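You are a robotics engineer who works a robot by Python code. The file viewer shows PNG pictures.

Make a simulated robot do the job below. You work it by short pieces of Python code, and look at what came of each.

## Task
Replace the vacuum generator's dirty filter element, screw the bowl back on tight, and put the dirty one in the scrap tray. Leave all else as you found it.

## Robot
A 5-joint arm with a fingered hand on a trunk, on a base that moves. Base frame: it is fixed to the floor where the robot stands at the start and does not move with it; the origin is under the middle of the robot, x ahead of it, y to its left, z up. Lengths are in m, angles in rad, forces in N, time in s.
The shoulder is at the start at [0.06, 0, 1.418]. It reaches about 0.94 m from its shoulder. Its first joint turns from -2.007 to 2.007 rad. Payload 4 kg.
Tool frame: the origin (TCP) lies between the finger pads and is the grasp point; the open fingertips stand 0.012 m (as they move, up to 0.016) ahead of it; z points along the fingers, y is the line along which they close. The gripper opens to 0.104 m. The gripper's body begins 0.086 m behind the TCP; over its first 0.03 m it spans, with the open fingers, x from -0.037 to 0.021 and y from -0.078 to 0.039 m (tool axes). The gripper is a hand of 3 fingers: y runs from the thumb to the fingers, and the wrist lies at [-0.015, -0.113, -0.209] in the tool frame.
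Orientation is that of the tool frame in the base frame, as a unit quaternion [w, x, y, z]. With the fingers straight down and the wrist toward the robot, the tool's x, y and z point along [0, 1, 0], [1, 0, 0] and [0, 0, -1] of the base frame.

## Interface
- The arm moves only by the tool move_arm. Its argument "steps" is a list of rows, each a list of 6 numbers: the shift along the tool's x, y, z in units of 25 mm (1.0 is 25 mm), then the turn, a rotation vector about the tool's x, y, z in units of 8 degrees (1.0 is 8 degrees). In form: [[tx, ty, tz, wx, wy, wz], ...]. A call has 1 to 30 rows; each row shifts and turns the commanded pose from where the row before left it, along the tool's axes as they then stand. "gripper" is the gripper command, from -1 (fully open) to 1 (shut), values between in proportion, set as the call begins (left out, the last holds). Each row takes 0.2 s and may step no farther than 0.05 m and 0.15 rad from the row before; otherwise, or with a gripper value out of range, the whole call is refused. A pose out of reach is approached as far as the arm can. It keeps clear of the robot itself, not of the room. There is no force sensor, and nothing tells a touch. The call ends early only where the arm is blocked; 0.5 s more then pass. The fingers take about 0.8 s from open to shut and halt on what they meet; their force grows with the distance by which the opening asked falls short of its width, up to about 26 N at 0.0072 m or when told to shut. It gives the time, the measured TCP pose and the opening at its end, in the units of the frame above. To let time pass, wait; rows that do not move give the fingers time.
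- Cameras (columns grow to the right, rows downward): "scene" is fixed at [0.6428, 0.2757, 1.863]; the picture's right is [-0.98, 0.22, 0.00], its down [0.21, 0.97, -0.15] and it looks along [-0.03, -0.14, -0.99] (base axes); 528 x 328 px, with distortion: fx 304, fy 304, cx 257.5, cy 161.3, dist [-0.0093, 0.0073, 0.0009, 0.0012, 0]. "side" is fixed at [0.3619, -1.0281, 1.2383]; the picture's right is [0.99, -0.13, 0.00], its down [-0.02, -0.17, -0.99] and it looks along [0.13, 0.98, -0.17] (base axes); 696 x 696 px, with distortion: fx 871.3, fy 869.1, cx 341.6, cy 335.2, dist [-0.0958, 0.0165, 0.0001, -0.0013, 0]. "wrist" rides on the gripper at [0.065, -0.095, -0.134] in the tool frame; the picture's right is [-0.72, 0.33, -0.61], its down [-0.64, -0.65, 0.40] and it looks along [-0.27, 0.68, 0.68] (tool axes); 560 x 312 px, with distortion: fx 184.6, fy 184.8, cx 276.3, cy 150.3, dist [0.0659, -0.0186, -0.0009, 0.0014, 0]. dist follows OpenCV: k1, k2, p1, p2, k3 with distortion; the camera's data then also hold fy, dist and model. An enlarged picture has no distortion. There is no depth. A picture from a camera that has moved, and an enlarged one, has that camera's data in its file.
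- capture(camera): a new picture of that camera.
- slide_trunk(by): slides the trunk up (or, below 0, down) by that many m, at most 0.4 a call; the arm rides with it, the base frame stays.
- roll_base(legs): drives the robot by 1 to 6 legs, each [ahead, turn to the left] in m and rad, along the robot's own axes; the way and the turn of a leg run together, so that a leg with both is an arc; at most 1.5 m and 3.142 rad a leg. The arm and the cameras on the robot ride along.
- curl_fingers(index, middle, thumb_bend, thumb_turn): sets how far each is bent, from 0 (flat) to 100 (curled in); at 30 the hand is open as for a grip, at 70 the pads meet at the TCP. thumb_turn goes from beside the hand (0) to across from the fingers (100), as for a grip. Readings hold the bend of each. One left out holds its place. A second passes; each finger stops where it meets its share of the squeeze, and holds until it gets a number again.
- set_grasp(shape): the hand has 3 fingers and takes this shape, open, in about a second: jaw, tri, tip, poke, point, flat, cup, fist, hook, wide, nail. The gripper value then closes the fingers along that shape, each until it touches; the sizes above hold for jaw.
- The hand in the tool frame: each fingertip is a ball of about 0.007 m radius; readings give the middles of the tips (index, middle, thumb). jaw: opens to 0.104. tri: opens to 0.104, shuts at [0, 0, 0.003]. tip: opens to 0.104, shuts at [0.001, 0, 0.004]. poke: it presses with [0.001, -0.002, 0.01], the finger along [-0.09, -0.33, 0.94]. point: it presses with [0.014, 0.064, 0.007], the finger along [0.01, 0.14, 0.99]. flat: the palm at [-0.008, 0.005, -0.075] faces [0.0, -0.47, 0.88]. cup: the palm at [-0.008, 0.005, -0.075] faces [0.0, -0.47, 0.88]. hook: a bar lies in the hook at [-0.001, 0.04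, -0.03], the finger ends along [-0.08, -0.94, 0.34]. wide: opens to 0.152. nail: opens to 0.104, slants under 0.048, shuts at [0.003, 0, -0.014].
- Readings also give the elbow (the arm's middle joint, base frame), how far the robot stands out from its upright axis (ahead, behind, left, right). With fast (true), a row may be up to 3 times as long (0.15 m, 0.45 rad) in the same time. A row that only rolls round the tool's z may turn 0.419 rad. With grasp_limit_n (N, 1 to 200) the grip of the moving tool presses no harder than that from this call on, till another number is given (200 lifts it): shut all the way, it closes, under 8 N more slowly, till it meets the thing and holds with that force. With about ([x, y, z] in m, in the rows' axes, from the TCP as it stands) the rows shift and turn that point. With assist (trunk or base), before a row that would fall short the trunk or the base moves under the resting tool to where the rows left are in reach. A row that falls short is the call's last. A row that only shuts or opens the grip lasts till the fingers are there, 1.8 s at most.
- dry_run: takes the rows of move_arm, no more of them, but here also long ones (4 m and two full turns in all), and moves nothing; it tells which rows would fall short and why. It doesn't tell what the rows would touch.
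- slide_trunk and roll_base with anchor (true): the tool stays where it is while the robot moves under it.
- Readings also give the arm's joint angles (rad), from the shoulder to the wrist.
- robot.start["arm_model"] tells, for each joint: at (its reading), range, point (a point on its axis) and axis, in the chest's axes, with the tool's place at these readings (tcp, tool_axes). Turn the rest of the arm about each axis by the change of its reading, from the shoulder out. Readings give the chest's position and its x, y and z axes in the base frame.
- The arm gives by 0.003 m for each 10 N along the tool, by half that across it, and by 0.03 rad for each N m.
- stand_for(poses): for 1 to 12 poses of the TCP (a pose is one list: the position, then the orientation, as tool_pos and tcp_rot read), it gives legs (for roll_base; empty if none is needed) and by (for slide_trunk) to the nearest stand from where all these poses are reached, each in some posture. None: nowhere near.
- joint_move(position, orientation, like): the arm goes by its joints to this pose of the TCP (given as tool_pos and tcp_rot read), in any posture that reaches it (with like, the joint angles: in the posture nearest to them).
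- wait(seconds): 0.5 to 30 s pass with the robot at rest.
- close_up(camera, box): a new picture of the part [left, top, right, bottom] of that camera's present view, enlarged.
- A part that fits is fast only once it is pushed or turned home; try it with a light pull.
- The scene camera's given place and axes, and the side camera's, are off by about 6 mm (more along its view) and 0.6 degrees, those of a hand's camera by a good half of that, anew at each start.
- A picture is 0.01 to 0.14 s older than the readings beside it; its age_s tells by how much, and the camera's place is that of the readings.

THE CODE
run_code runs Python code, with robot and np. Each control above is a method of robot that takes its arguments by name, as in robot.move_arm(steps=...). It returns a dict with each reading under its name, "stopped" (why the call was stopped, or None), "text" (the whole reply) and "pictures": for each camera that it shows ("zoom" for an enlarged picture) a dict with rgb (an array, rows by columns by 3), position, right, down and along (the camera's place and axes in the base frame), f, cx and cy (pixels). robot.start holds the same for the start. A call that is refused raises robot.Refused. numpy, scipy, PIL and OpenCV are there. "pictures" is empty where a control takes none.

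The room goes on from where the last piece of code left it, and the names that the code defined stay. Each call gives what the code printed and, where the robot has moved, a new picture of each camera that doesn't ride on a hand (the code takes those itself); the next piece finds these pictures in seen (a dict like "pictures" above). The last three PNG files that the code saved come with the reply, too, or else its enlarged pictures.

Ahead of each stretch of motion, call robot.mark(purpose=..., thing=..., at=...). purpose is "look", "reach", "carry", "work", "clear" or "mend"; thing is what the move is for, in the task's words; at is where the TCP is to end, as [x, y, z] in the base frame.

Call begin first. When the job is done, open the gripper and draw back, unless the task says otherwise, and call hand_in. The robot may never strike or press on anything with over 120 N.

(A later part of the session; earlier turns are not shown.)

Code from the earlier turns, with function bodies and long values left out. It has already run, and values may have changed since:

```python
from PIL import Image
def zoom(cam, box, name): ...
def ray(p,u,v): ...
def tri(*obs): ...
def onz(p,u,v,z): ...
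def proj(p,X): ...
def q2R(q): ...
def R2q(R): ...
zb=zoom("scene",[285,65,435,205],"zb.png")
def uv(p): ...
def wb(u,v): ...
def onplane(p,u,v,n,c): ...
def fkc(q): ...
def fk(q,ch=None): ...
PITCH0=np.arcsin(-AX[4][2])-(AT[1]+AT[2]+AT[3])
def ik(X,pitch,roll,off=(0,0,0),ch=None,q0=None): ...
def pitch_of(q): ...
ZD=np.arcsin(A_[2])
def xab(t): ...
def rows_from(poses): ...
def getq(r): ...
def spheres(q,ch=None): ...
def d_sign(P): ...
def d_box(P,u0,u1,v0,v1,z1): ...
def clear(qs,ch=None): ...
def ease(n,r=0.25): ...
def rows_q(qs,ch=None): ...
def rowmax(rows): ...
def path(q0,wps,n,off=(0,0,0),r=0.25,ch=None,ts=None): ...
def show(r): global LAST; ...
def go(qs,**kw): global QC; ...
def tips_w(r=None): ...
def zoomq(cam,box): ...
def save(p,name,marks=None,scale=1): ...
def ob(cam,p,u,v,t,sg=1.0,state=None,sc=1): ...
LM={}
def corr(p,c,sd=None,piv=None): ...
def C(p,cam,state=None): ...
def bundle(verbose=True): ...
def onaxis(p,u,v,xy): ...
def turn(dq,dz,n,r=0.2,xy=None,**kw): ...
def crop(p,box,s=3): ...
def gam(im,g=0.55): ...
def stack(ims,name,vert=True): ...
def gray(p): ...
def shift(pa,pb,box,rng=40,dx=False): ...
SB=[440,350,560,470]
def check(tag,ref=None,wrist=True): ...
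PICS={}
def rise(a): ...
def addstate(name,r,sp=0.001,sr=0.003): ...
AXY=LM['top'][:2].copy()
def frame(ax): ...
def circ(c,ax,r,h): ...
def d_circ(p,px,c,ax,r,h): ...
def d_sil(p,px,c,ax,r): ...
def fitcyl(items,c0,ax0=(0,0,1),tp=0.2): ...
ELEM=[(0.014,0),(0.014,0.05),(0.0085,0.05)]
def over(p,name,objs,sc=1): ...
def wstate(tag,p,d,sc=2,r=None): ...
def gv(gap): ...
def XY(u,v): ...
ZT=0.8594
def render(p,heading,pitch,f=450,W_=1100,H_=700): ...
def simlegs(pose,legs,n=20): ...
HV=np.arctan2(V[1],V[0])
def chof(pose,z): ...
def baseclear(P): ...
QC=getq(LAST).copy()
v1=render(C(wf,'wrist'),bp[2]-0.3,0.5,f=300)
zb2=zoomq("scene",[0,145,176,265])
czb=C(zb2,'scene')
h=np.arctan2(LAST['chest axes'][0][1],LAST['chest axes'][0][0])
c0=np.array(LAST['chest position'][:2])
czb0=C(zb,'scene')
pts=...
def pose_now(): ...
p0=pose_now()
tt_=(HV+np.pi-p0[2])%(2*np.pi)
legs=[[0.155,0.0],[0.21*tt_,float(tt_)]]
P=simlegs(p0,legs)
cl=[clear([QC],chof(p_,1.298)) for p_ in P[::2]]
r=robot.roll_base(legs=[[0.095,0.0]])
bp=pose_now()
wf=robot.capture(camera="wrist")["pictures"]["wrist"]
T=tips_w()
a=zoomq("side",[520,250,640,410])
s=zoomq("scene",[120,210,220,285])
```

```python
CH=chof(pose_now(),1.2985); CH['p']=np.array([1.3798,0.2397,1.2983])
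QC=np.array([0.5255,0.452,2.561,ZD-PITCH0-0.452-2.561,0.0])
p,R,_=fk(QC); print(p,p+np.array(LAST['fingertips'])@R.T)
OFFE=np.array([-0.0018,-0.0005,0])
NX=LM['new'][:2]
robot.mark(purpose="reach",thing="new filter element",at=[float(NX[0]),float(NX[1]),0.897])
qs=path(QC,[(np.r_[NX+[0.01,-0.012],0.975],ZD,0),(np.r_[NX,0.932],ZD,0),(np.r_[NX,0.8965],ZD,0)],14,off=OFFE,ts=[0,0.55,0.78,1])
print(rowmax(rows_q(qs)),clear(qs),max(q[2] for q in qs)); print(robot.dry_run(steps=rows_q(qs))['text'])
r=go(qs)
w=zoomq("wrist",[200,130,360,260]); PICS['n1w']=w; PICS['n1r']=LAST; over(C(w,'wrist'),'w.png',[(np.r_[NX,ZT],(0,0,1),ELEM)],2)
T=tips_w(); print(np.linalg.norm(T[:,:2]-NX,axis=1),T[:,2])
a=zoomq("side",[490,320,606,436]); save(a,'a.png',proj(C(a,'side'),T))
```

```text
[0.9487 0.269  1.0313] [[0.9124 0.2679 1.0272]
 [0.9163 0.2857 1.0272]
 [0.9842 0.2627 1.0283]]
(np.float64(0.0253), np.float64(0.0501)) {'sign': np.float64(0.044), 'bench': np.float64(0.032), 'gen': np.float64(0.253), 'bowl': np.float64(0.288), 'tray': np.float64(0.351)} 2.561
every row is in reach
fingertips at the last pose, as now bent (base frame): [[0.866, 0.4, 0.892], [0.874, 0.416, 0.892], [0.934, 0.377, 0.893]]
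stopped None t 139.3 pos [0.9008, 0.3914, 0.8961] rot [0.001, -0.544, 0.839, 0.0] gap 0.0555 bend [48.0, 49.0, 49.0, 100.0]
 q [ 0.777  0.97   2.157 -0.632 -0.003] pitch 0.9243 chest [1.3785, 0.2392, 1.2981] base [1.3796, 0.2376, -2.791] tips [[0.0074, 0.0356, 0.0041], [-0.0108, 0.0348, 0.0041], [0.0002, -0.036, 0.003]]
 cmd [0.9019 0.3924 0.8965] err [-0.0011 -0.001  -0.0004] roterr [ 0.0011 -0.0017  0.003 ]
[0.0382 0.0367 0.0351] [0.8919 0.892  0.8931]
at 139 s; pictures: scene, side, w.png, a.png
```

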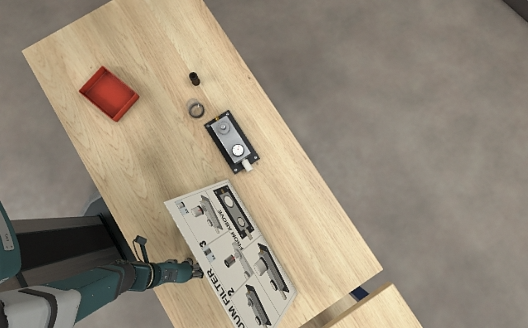

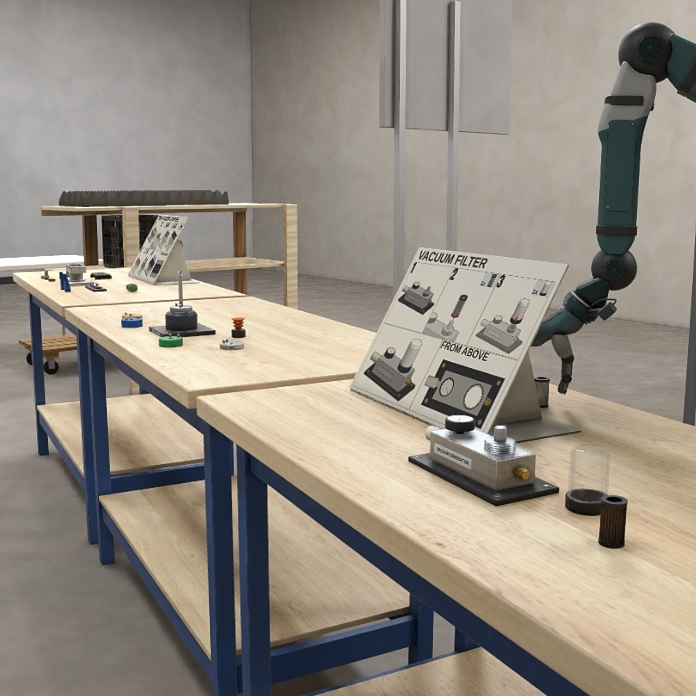

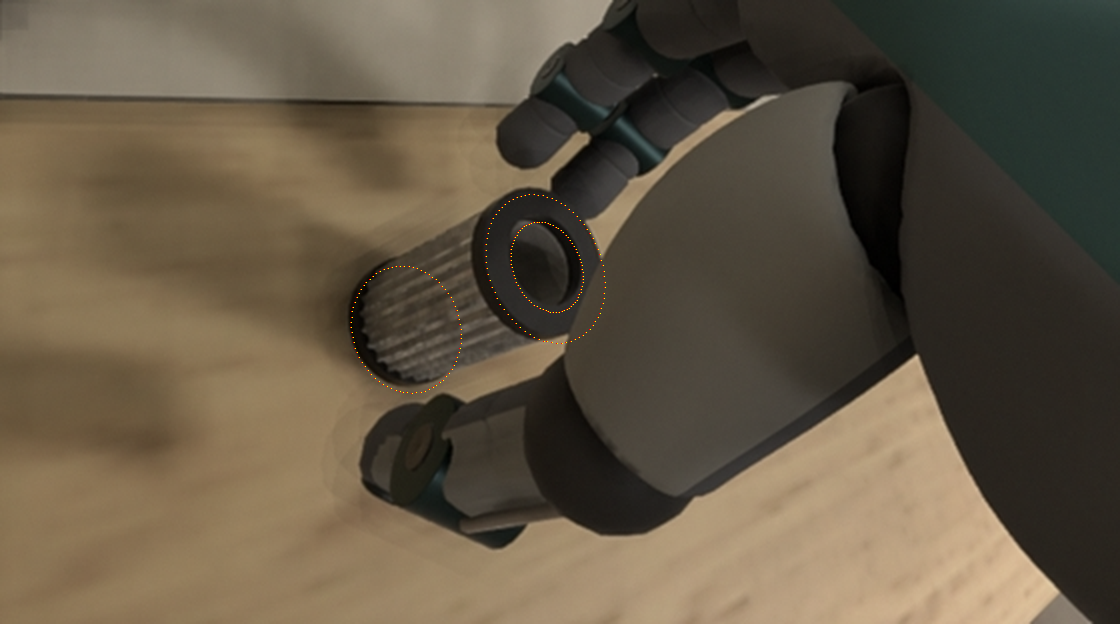

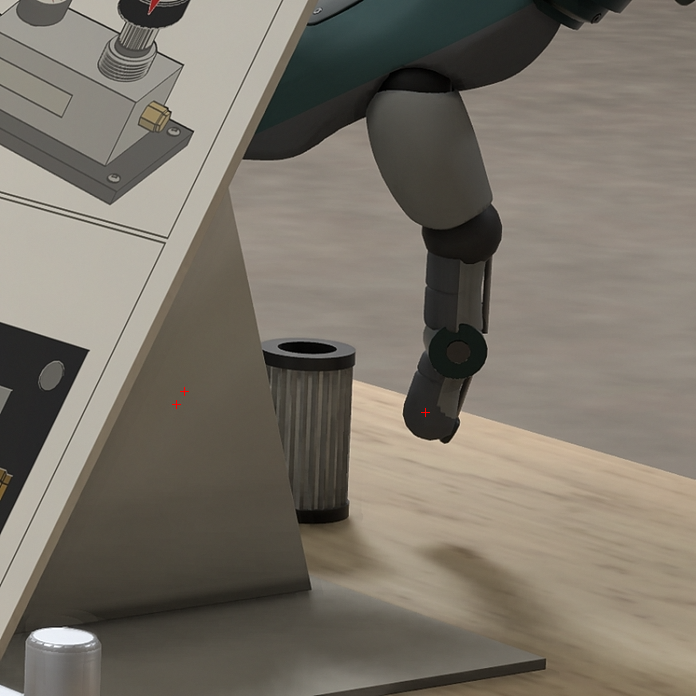

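```python
def intool(c,r=None):
    r=r or LAST; return q2R(r['tcp_rot']).T@(np.array(c)-r['tool_pos'])
cw=C(PICS['n1w'],'wrist')
c,ax=fitcyl([(cw,[(471,252),(485,210),(525,187),(490,305),(535,340),(575,205)],0.014,0.05,2),(cw,[(350,315),(362,280),(365,362),(400,386)],0.014,0.0,2)],np.r_[NX,ZT],tp=0.003)
print(c,intool(c))
cw0=C(PICS['e1w'],'wrist')
c0,ax0=fitcyl([(cw0,[(516,395),(535,345),(580,322),(545,462),(590,484),(630,345)],0.014,0.05,2),(cw0,[(386,460),(398,420),(405,508),(440,531)],0.014,0.0,2)],np.r_[AXY,0.92],tp=0.003)
print(c0,intool(c0,PICS['e1r']))
```

```text
fit c [0.902  0.3928 0.8593] tilt deg [ 0.2227 -0.4973] res [4.  1.1 0.8 3.3 3.2 4.4 2.3 1.8 2.3 0.5]
[0.902  0.3928 0.8593] [-0.0017 -0.0005  0.0368]
fit c [ 0.7037 -0.0001  0.9184] tilt deg [-0.4515  0.2507] res [4.3 0.3 0.8 4.4 2.1 4.1 1.6 1.1 2.6 1.1]
[ 0.7037 -0.0001  0.9184] [-0.0024  0.0029  0.0396]
at 139 s; pictures: none, as the robot has not moved
```

```python
p,R,_=fk(QC); X=p+R@OFFE-0.0015*R[:,1]
qs=path(QC,[(X,ZD,0)],1,off=OFFE); r=go(qs+[qs[-1]]*3,gripper=1.0,grasp_limit_n=10)
a=zoomq("side",[490,320,606,436]); save(a,'a0.png')
w=zoomq("wrist",[190,110,350,230]); PICS['n2w']=w; PICS['n2r']=LAST
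stack([Image.fromarray(PICS['e2w']['rgb']),Image.fromarray(w['rgb'])],'cmp.png')
# plan the carry round the sign's end
PRE=np.r_[AXY,0.957+0.018+0.008]
wps=[(np.r_[X[:2],0.925],ZD,0),(np.r_[XY(0.0,0.995),0.97],ZD,0),(np.r_[XY(-0.14,0.97),0.99],ZD,0),(np.r_[XY(-0.225,0.87),1.0],ZD,0),(np.r_[XY(-0.238,0.72),1.0],ZD,0),(np.r_[AXY,0.993],ZD,0),(PRE,ZD,0)]
qs=path(QC,wps,30,off=OFFE,r=0.15,ts=[0,0.08,0.22,0.42,0.6,0.8,0.94,1])
print(rowmax(rows_q(qs)),clear(qs),max(q[2] for q in qs)); print(robot.dry_run(steps=rows_q(qs))['text'])
for q in qs[::3]: print(uv(fk(q)[0]),fk(q)[0][2].round(3),clear([q])['sign'])
```

```text
stopped None t 140.6 pos [0.9029, 0.3921, 0.8952] rot [0.001, -0.544, 0.839, 0.0] gap 0.0276 bend [59.0, 61.0, 59.0, 100.0]
 q [ 0.777  0.97   2.161 -0.637 -0.003] pitch 0.9233 chest [1.3784, 0.2392, 1.2981] base [1.3796, 0.2376, -2.791] tips [[0.0069, 0.0206, 0.0035], [-0.0112, 0.0174, 0.0037], [-0.0002, -0.0225, 0.0028]]
 cmd [0.9033 0.3918 0.8965] err [-0.0004  0.0003 -0.0013] roterr [ 0.0011 -0.0017  0.003 ]
(np.float64(0.0322), np.float64(0.079)) {'sign': np.float64(0.056), 'bench': np.float64(0.032), 'gen': np.float64(0.051), 'bowl': np.float64(0.005), 'tray': np.float64(0.215)} 2.5629211759170207
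every row is in reach
fingertips at the last pose, as now bent (base frame): [[0.684, -0.015, 0.978], [0.681, 0.003, 0.978], [0.721, 0.003, 0.979]]
[0.0615 0.9826] 0.897 0.117
[0.0615 0.9826] 0.913 0.108
[0.0385 0.9886] 0.951 0.094
[-0.0303  0.9914] 0.977 0.08
[-0.117   0.9764] 0.987 0.058
[-0.1878  0.9335] 0.996 0.066
[-0.2302  0.8593] 1.0 0.087
[-0.2395  0.7664] 1.0 0.102
[-0.2401  0.6917] 0.999 0.126
[-0.2399  0.6591] 0.991 0.139
[-0.2399  0.6591] 0.983 0.136
at 141 s; pictures: scene, side, a0.png, cmp.png
```

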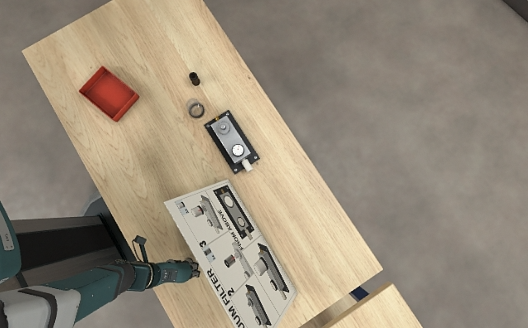

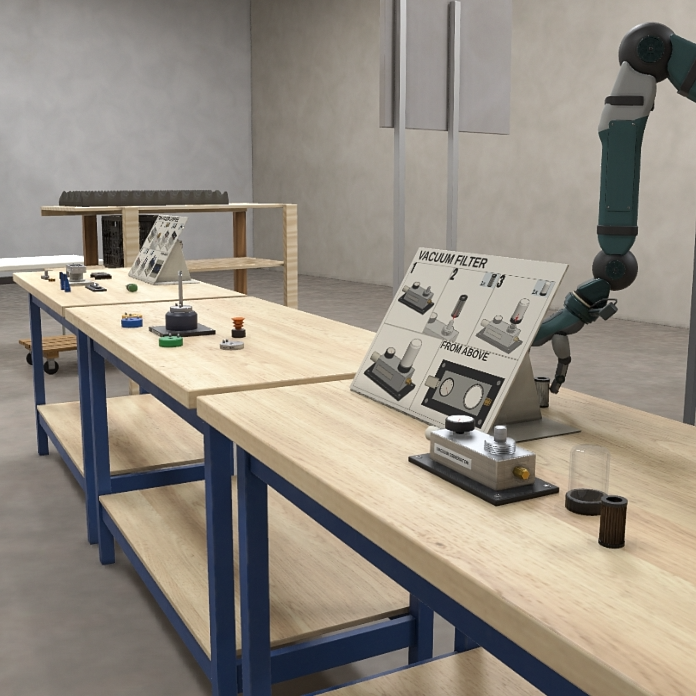

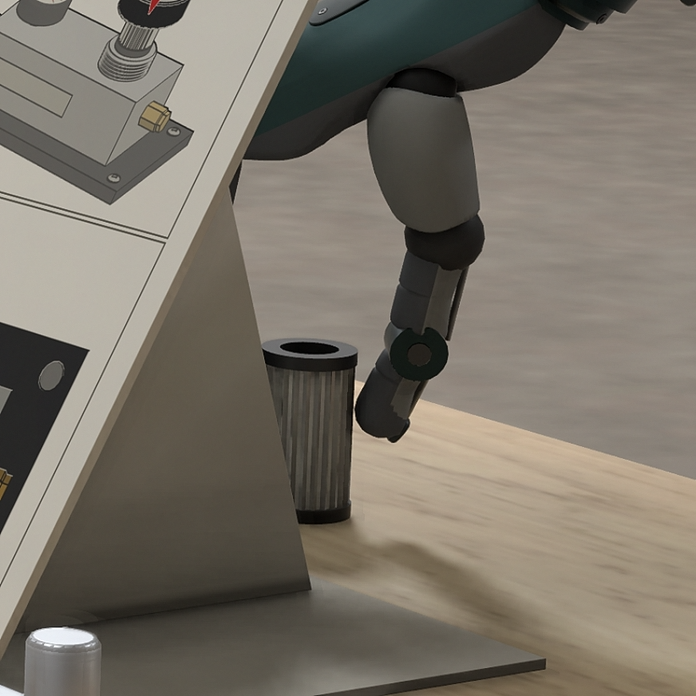

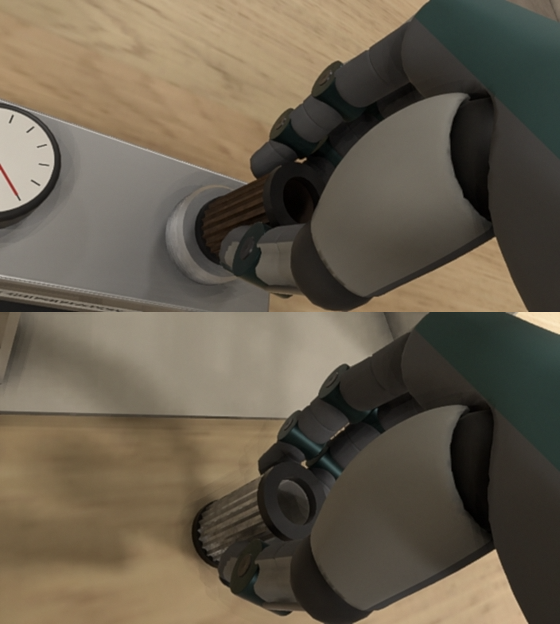

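```python
rr=robot.close_up(camera="wrist",box=[190,110,350,230]); print(rr['text'][:600]); w=rr['pictures']['zoom']
stack([Image.fromarray(PICS['e2w']['rgb']),Image.fromarray(w['rgb'])],'cmp.png')
a=zoomq("side",[490,320,606,436]); save(a,'a0.png')
```

```text
2.62 times; it has an f, cx and cy of its own
at 141 s; pictures: cmp.png, a0.png
```

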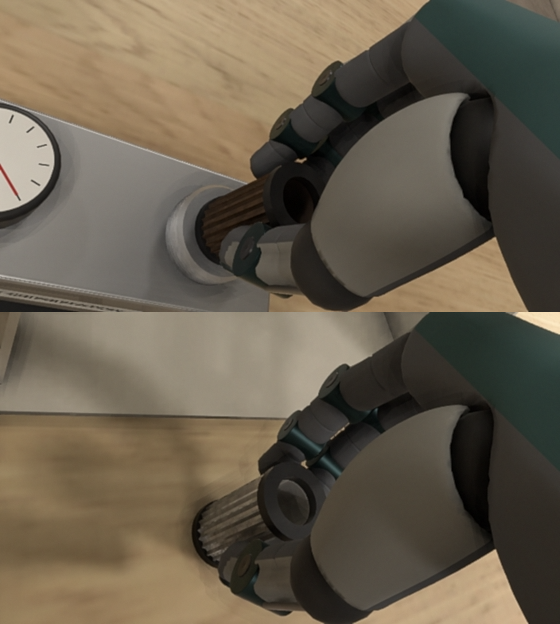

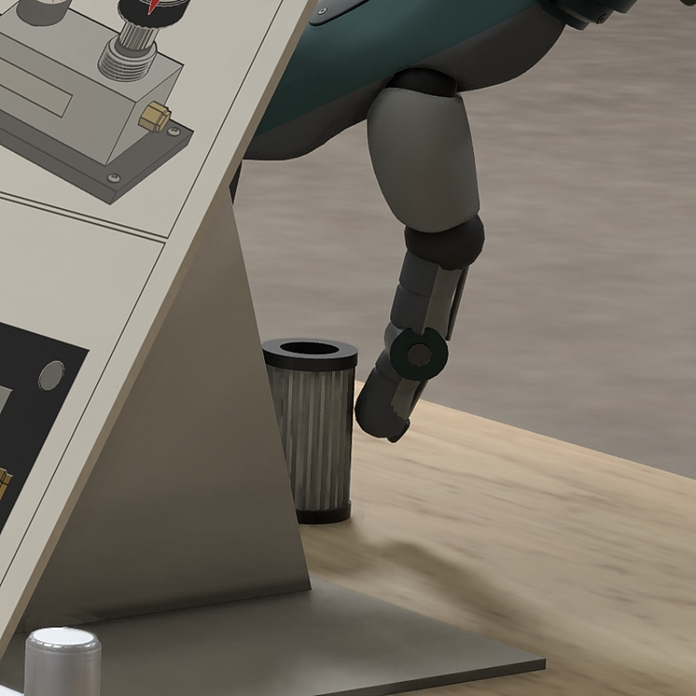

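```python
r=go([QC]*4,gripper=1.0)
w=zoomq("wrist",[190,110,350,230]); PICS['n2w']=w; PICS['n2r']=LAST
stack([Image.fromarray(PICS['e2w']['rgb']),Image.fromarray(w['rgb'])],'cmp.png')
a=zoomq("side",[490,320,606,436]); save(a,'a0.png')
```

```text
stopped None t 141.6 pos [0.9029, 0.392, 0.8951] rot [0.001, -0.544, 0.839, 0.0] gap 0.0209 bend [61.0, 64.0, 62.0, 100.0]
 q [ 0.777  0.97   2.161 -0.637 -0.003] pitch 0.9233 chest [1.3784, 0.2392, 1.2981] base [1.3796, 0.2376, -2.791] tips [[0.0056, 0.0193, 0.0043], [-0.0109, 0.016, 0.0038], [0.0005, -0.0177, 0.0027]]
 cmd [0.9033 0.3918 0.8965] err [-0.0004  0.0002 -0.0014] roterr [ 0.0011 -0.0017  0.003 ]
at 142 s; pictures: scene, side, cmp.png, a0.png
```

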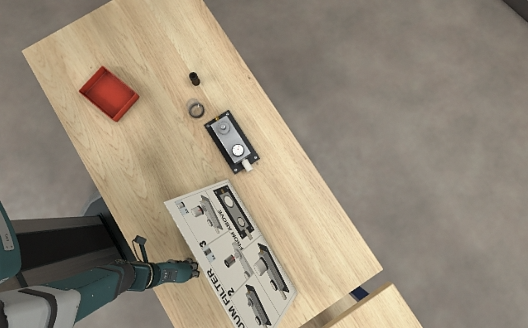

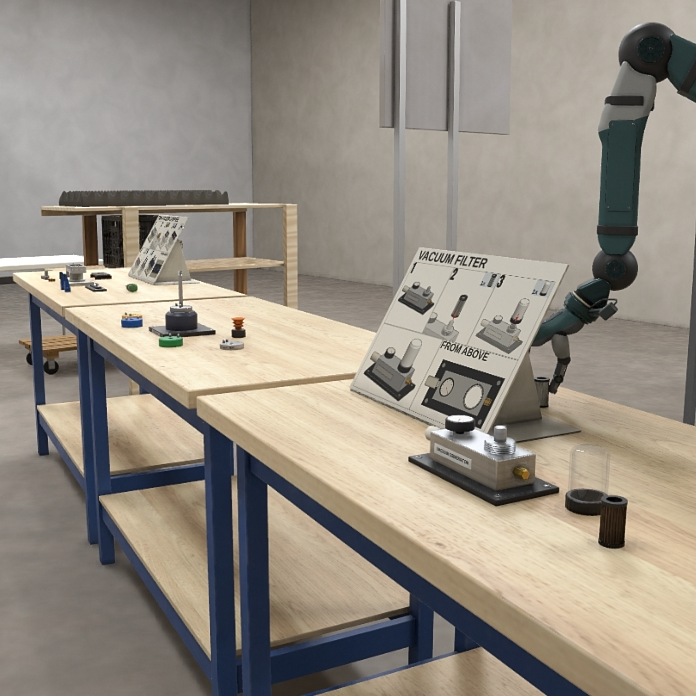

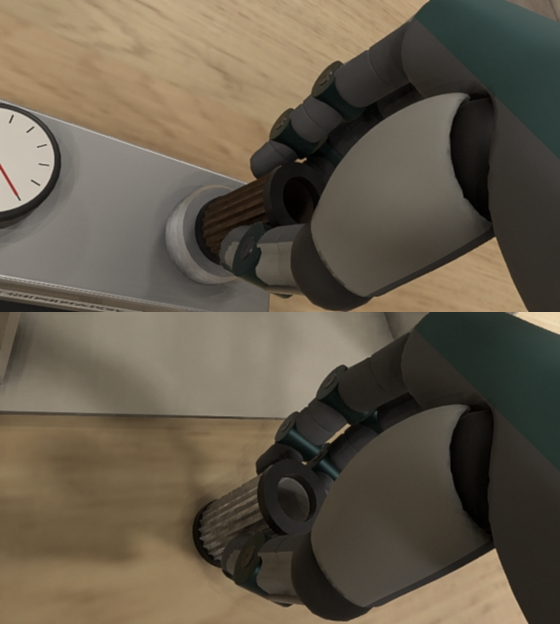

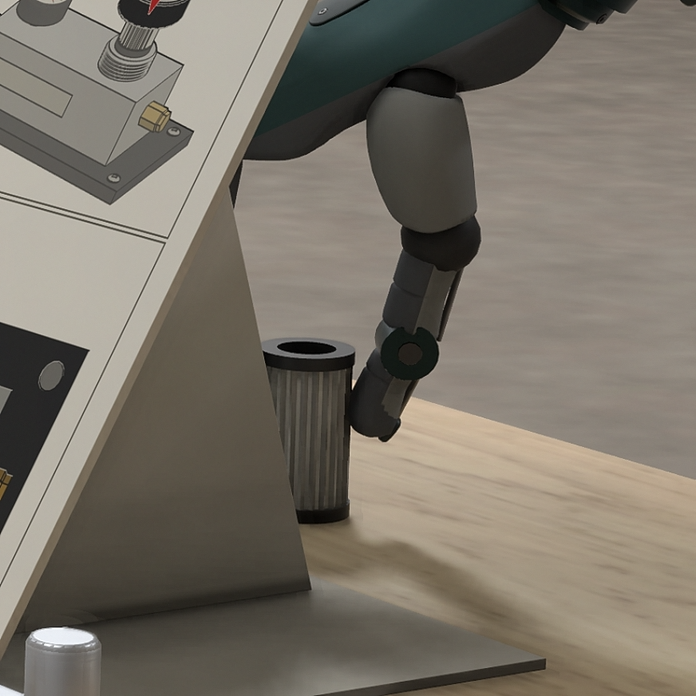

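```python
p,R,_=fk(QC); X=p+R@OFFE
OFFN=np.array([0.0,0.0005,0])
wps[0]=(np.r_[(p+R@OFFN)[:2],0.925],ZD,0)
qs=path(QC,wps,30,off=OFFN,r=0.15,ts=[0,0.08,0.22,0.42,0.6,0.8,0.94,1])
print(rowmax(rows_q(qs)),clear(qs),max(q[2] for q in qs))
robot.mark(purpose="carry",thing="new filter element",at=[float(AXY[0]),float(AXY[1]),0.956])
r=go(qs)
SPG=[(0.02,-0.001),(0.008,0),(0.0065,0.018)]
a=zoomq("side",SB); PICS['i1']=a; save(a,'a.png')
w=zoomq("wrist",[170,130,330,250]); PICS['i1w']=w; PICS['i1r']=LAST; over(C(w,'wrist'),'w.png',[(np.r_[AXY,0.9195],(0,0,1),SPG)],2)
s=zoomq("scene",[180,95,268,150]); PICS['i1s']=s; save(s,'s.png',None,2)
```

```text
(np.float64(0.0322), np.float64(0.0792)) {'sign': np.float64(0.056), 'bench': np.float64(0.032), 'gen': np.float64(0.051), 'bowl': np.float64(0.005), 'tray': np.float64(0.216)} 2.5660177804785143
stopped None t 147.9 pos [0.7004, -0.0015, 0.9828] rot [-0.003, 0.811, -0.585, -0.001] gap 0.0204 bend [61.0, 64.0, 62.0, 100.0]
 q [ 0.038  0.988  1.51   0.002 -0.005] pitch 0.9293 chest [1.3783, 0.239, 1.2981] base [1.3796, 0.2376, -2.791] tips [[0.0056, 0.0193, 0.0043], [-0.0123, 0.0145, 0.0037], [0.0015, -0.0194, 0.0032]]
 cmd [0.7018 0.0004 0.983 ] err [-0.0014 -0.0019 -0.0002] roterr [ 0.006  -0.0019  0.0058]
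at 148 s; pictures: scene, side, a.png, w.png, s.png
```

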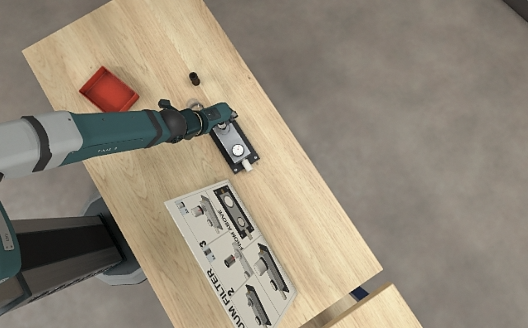

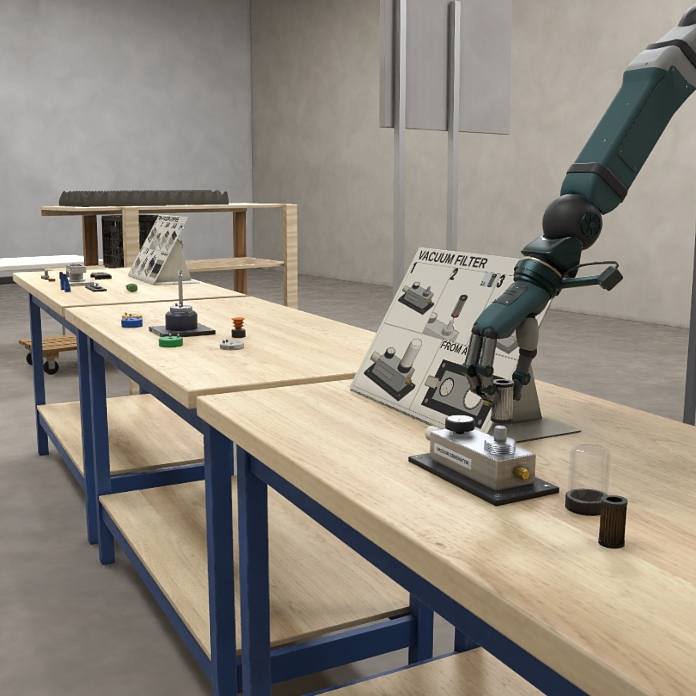

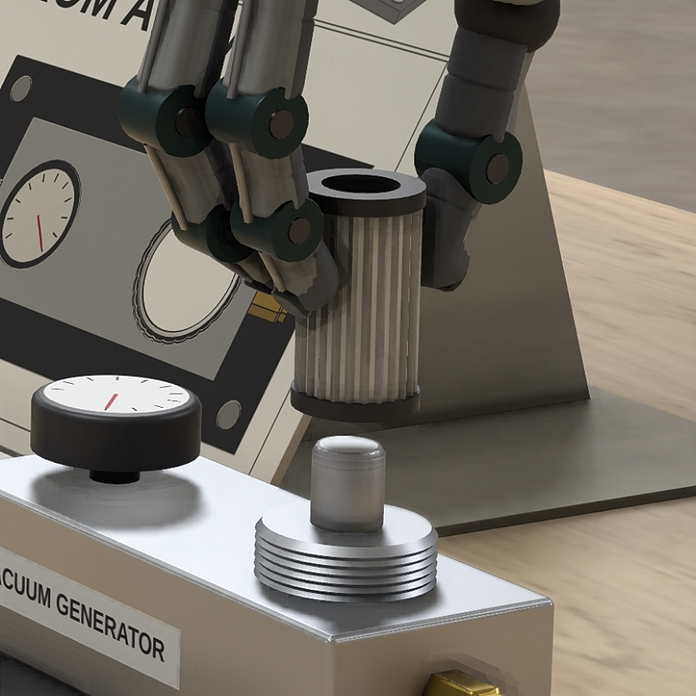

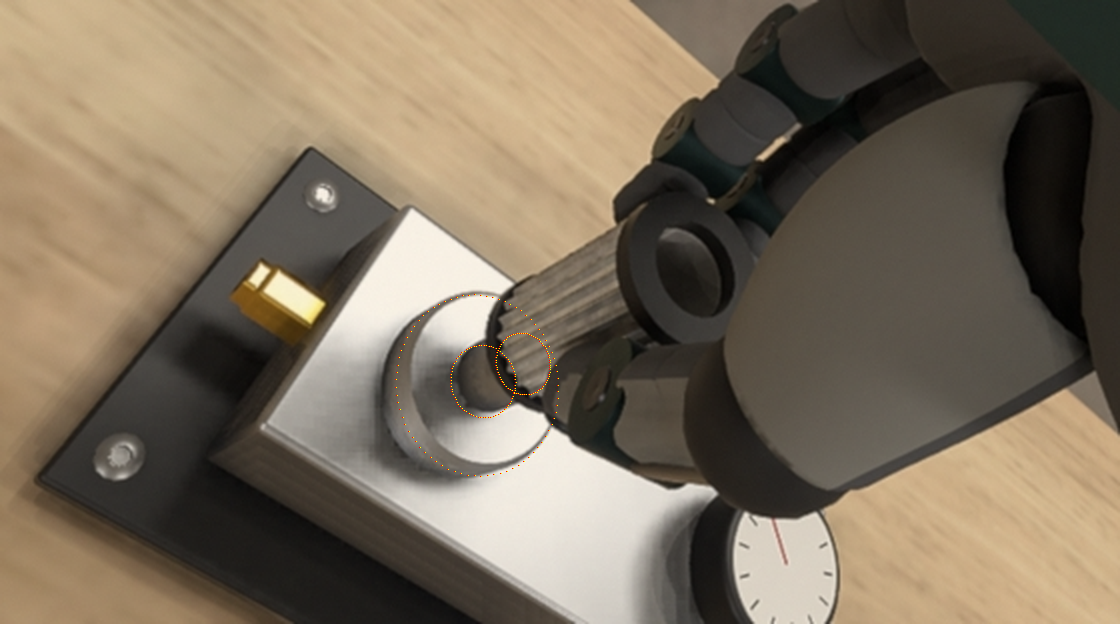

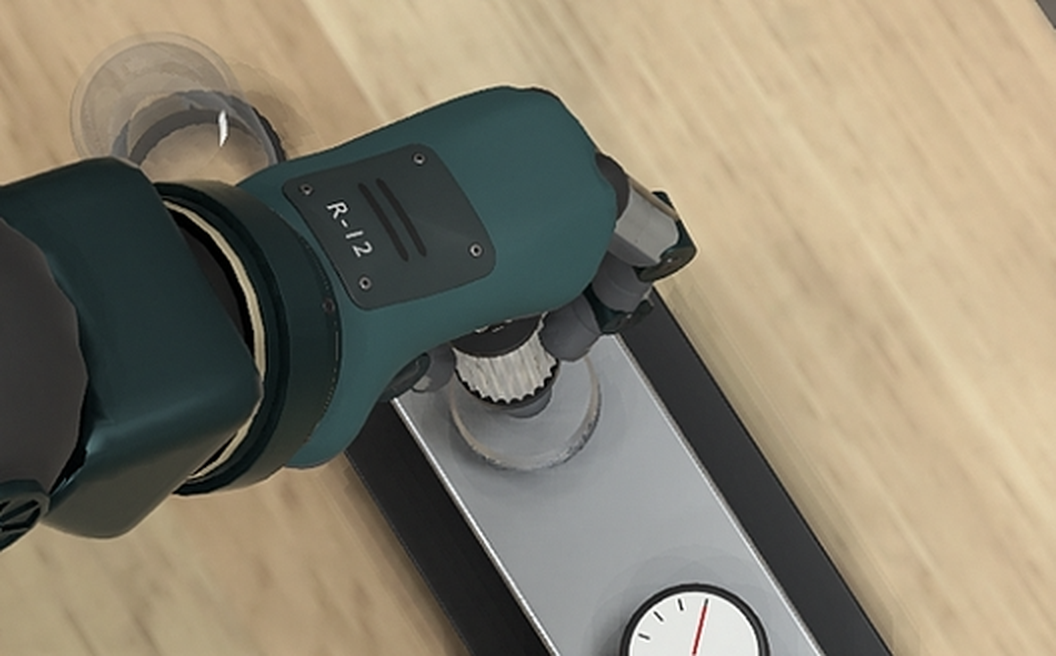

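```python
ca=C(PICS['i1'],'side'); cs=C(PICS['i1s'],'scene'); cw=wstate('i1',PICS['i1w'],dict(b1=(321,196),b2=(119,456),gauge=(786,564)))
ce,axe=fitcyl([(ca,[(291,398),(420,400),(427,195)],0.014,None,1),(ca,[(355,421),(320,417),(395,419)],0.014,0,1),(ca,[(362,169),(365,199)],0.014,0.05,1),(ca,[(322,182),(401,185)],0.0085,0.05,1),
 (cs,[(558,375),(545,395),(510,406),(470,392)],0.014,0,2),
 (cw,[(617,262),(630,218),(665,193),(640,322),(680,344)],0.014,0.05,2),(cw,[(487,335),(500,297),(503,385),(540,411)],0.014,0,2)],np.r_[AXY,0.945],tp=0.1)
print('offset',ce[:2]-AXY, uv(ce[:2]-AXY))
over(ca,'a.png',[(ce,axe,ELEM),(np.r_[AXY,0.9195],(0,0,1),SPG)]); over(cs,'s.png',[(ce,axe,ELEM),(np.r_[AXY,0.9195],(0,0,1),SPG)],2); over(cw,'w.png',[(ce,axe,ELEM),(np.r_[AXY,0.9195],(0,0,1),SPG)],2)
```

```text
i1 state offset [ 0.0008  0.0002 -0.0008 -0.0003 -0.0003  0.0001] res [ 0.5 -0.4 -0.1  0.6 -0.5 -0.1]
fit c [ 0.7011 -0.0016  0.9473] tilt deg [ 0.6365 -1.4338] res [-2.2  1.7 -1.9  1.2  0.6  1.4  0.3  0.   2.3  1.7  0.8  0.3  2.1  0.2
  3.   0.2  0.5  3.3  1.   2.   1.9  1.4  0.2]
offset [-0.0002 -0.0018] [-0.0016 -0.0008]
at 148 s; pictures: a.png, s.png, w.png
```

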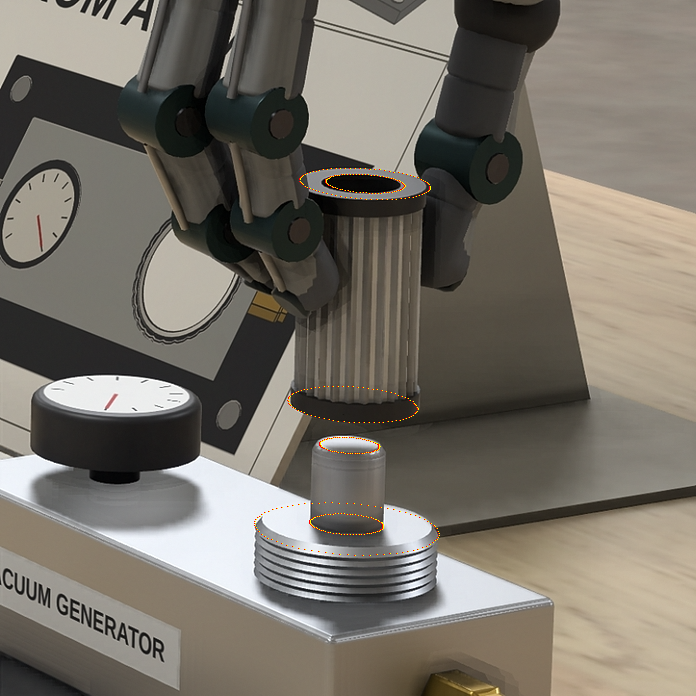

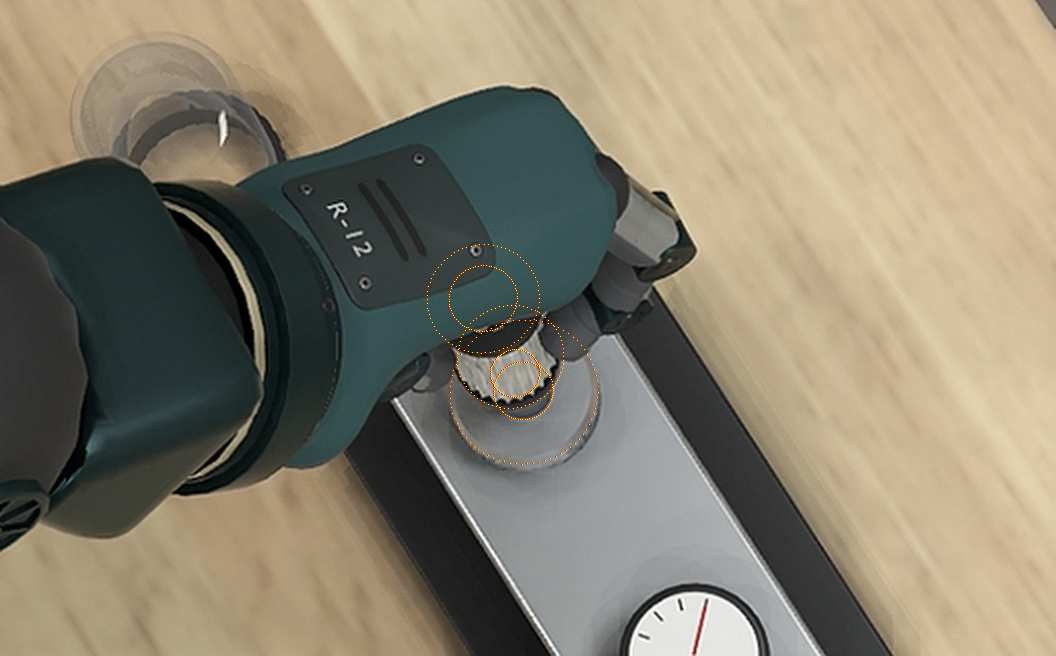

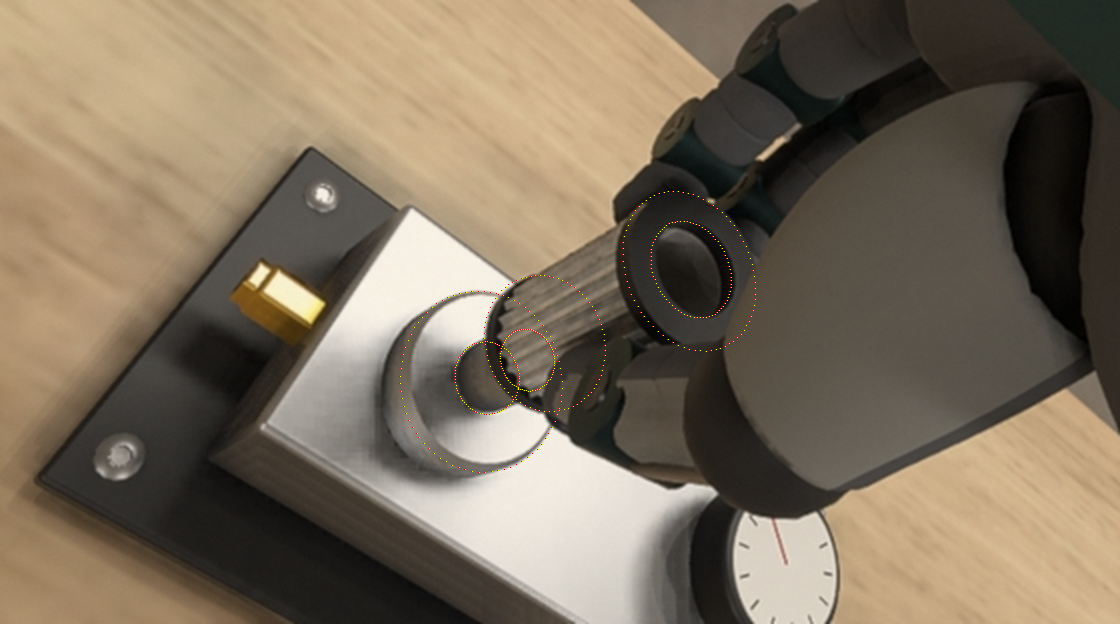

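```python
def shiftq(d,n,r=0.25,off=None,pitch=None):
    off=OFFN if off is None else off
    p,R,_=fk(QC); return path(QC,[(p+R@off+np.array(d),pitch_of(QC) if pitch is None else pitch,QC[4])],n,off=off,r=r)
r=go(shiftq([-0.0004,0.0024,-0.008],3))
a=zoomq("side",SB); PICS['i2']=a
w=zoomq("wrist",[170,130,330,250]); PICS['i2w']=w; PICS['i2r']=LAST
s=zoomq("scene",[180,95,268,150]); PICS['i2s']=s
pe=np.r_[AXY,0.9393]
over(C(a,'side'),'a.png',[(pe,(0,0,1),ELEM)]); over(C(s,'scene'),'s.png',[(pe,(0,0,1),ELEM[:1])],2); save(w,'w.png',None,2)
```

```text
stopped None t 148.7 pos [0.7017, 0.0013, 0.9754] rot [-0.001, 0.809, -0.588, 0.001] gap 0.0204 bend [61.0, 64.0, 62.0, 100.0]
 q [ 0.04   1.005  1.508 -0.012 -0.002] pitch 0.9303 chest [1.3783, 0.2391, 1.2981] base [1.3796, 0.2376, -2.791] tips [[0.0056, 0.0193, 0.0043], [-0.0123, 0.0145, 0.0037], [0.0015, -0.0194, 0.0032]]
 cmd [0.7014 0.0028 0.975 ] err [ 0.0003 -0.0015  0.0004] roterr [ 0.0004 -0.0028  0.0022]
at 149 s; pictures: scene, side, a.png, s.png, w.png
```

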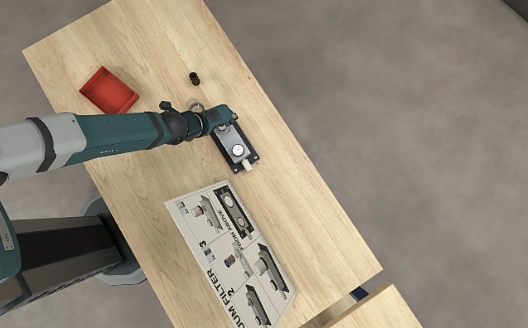

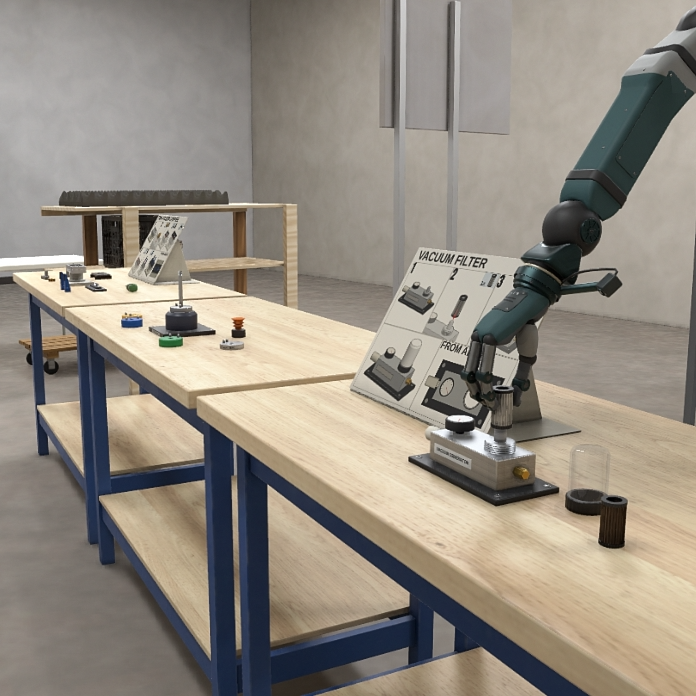

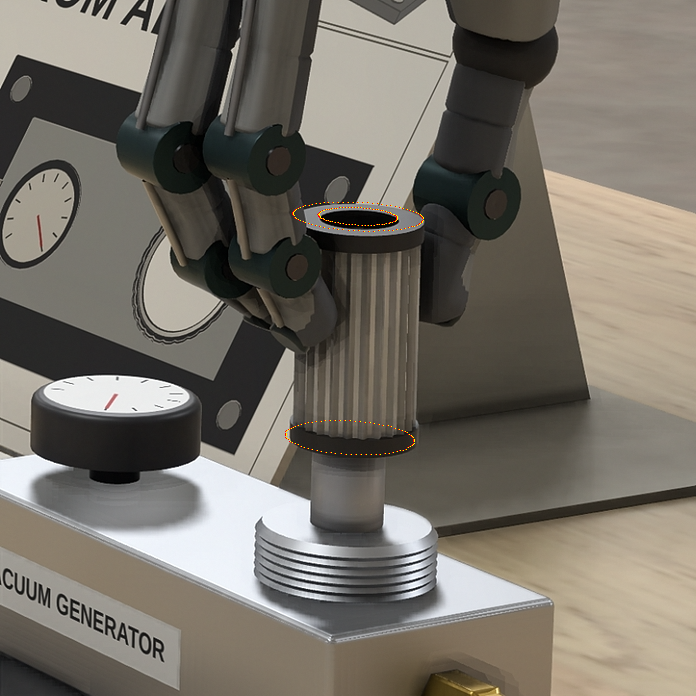

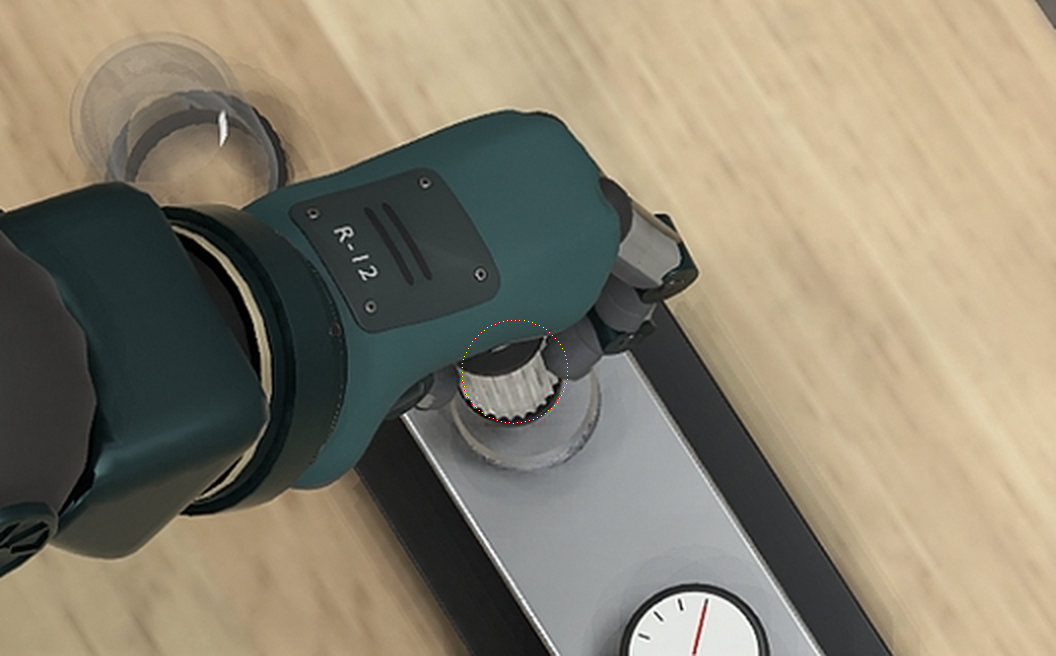

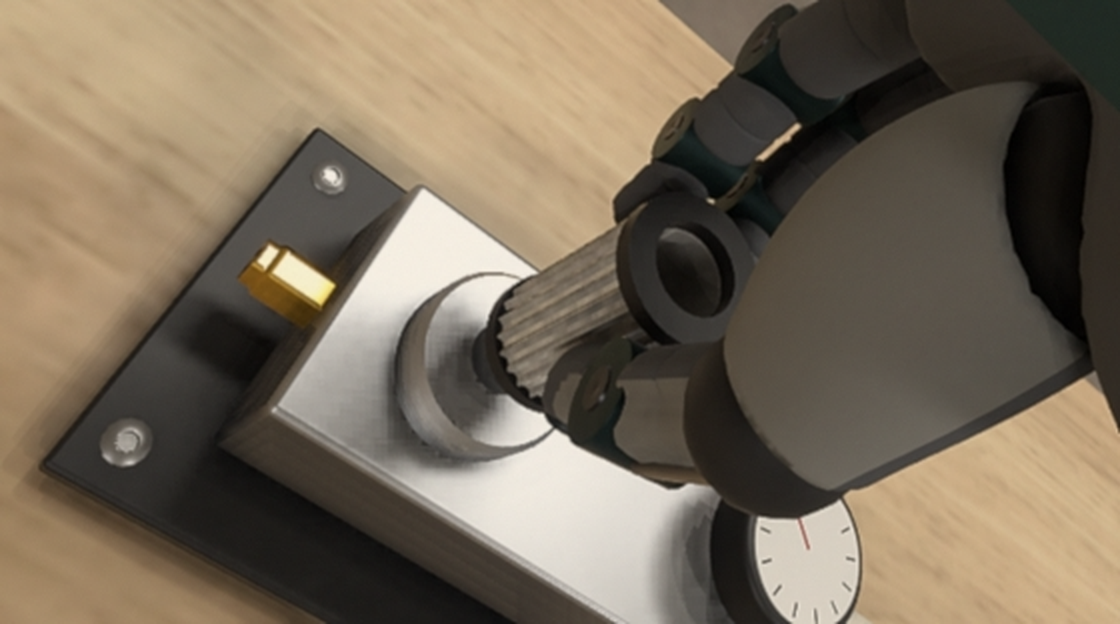

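```python
p,R,_=fk(QC); X=p+R@OFFN
qs=path(QC,[(X+[-0.0007,0,-0.002],ZD,0),(X+[-0.0007,0.0002,-0.0215],ZD,0)],8,off=OFFN,ts=[0,0.12,1])
r=go(qs)
a=zoomq("side",SB); PICS['i3']=a
over(C(a,'side'),'a.png',[(np.r_[AXY,0.9200],(0,0,1),ELEM)])
w=zoomq("wrist",[170,130,330,250]); save(w,'w.png',None,2)
```

```text
stopped None t 150.7 pos [0.6989, 0.001, 0.9548] rot [-0.001, 0.809, -0.587, 0.0] gap 0.0208 bend [62.0, 64.0, 62.0, 100.0]
 q [ 0.042  1.054  1.48  -0.038 -0.003] pitch 0.9253 chest [1.379, 0.2391, 1.2981] base [1.3796, 0.2376, -2.791] tips [[0.006, 0.0178, 0.0027], [-0.0109, 0.0146, 0.0039], [0.0008, -0.0191, 0.0024]]
 cmd [0.7007 0.003  0.9535] err [-0.0018 -0.002   0.0013] roterr [ 0.0016 -0.0012  0.0044]
at 151 s; pictures: scene, side, a.png, w.png
```

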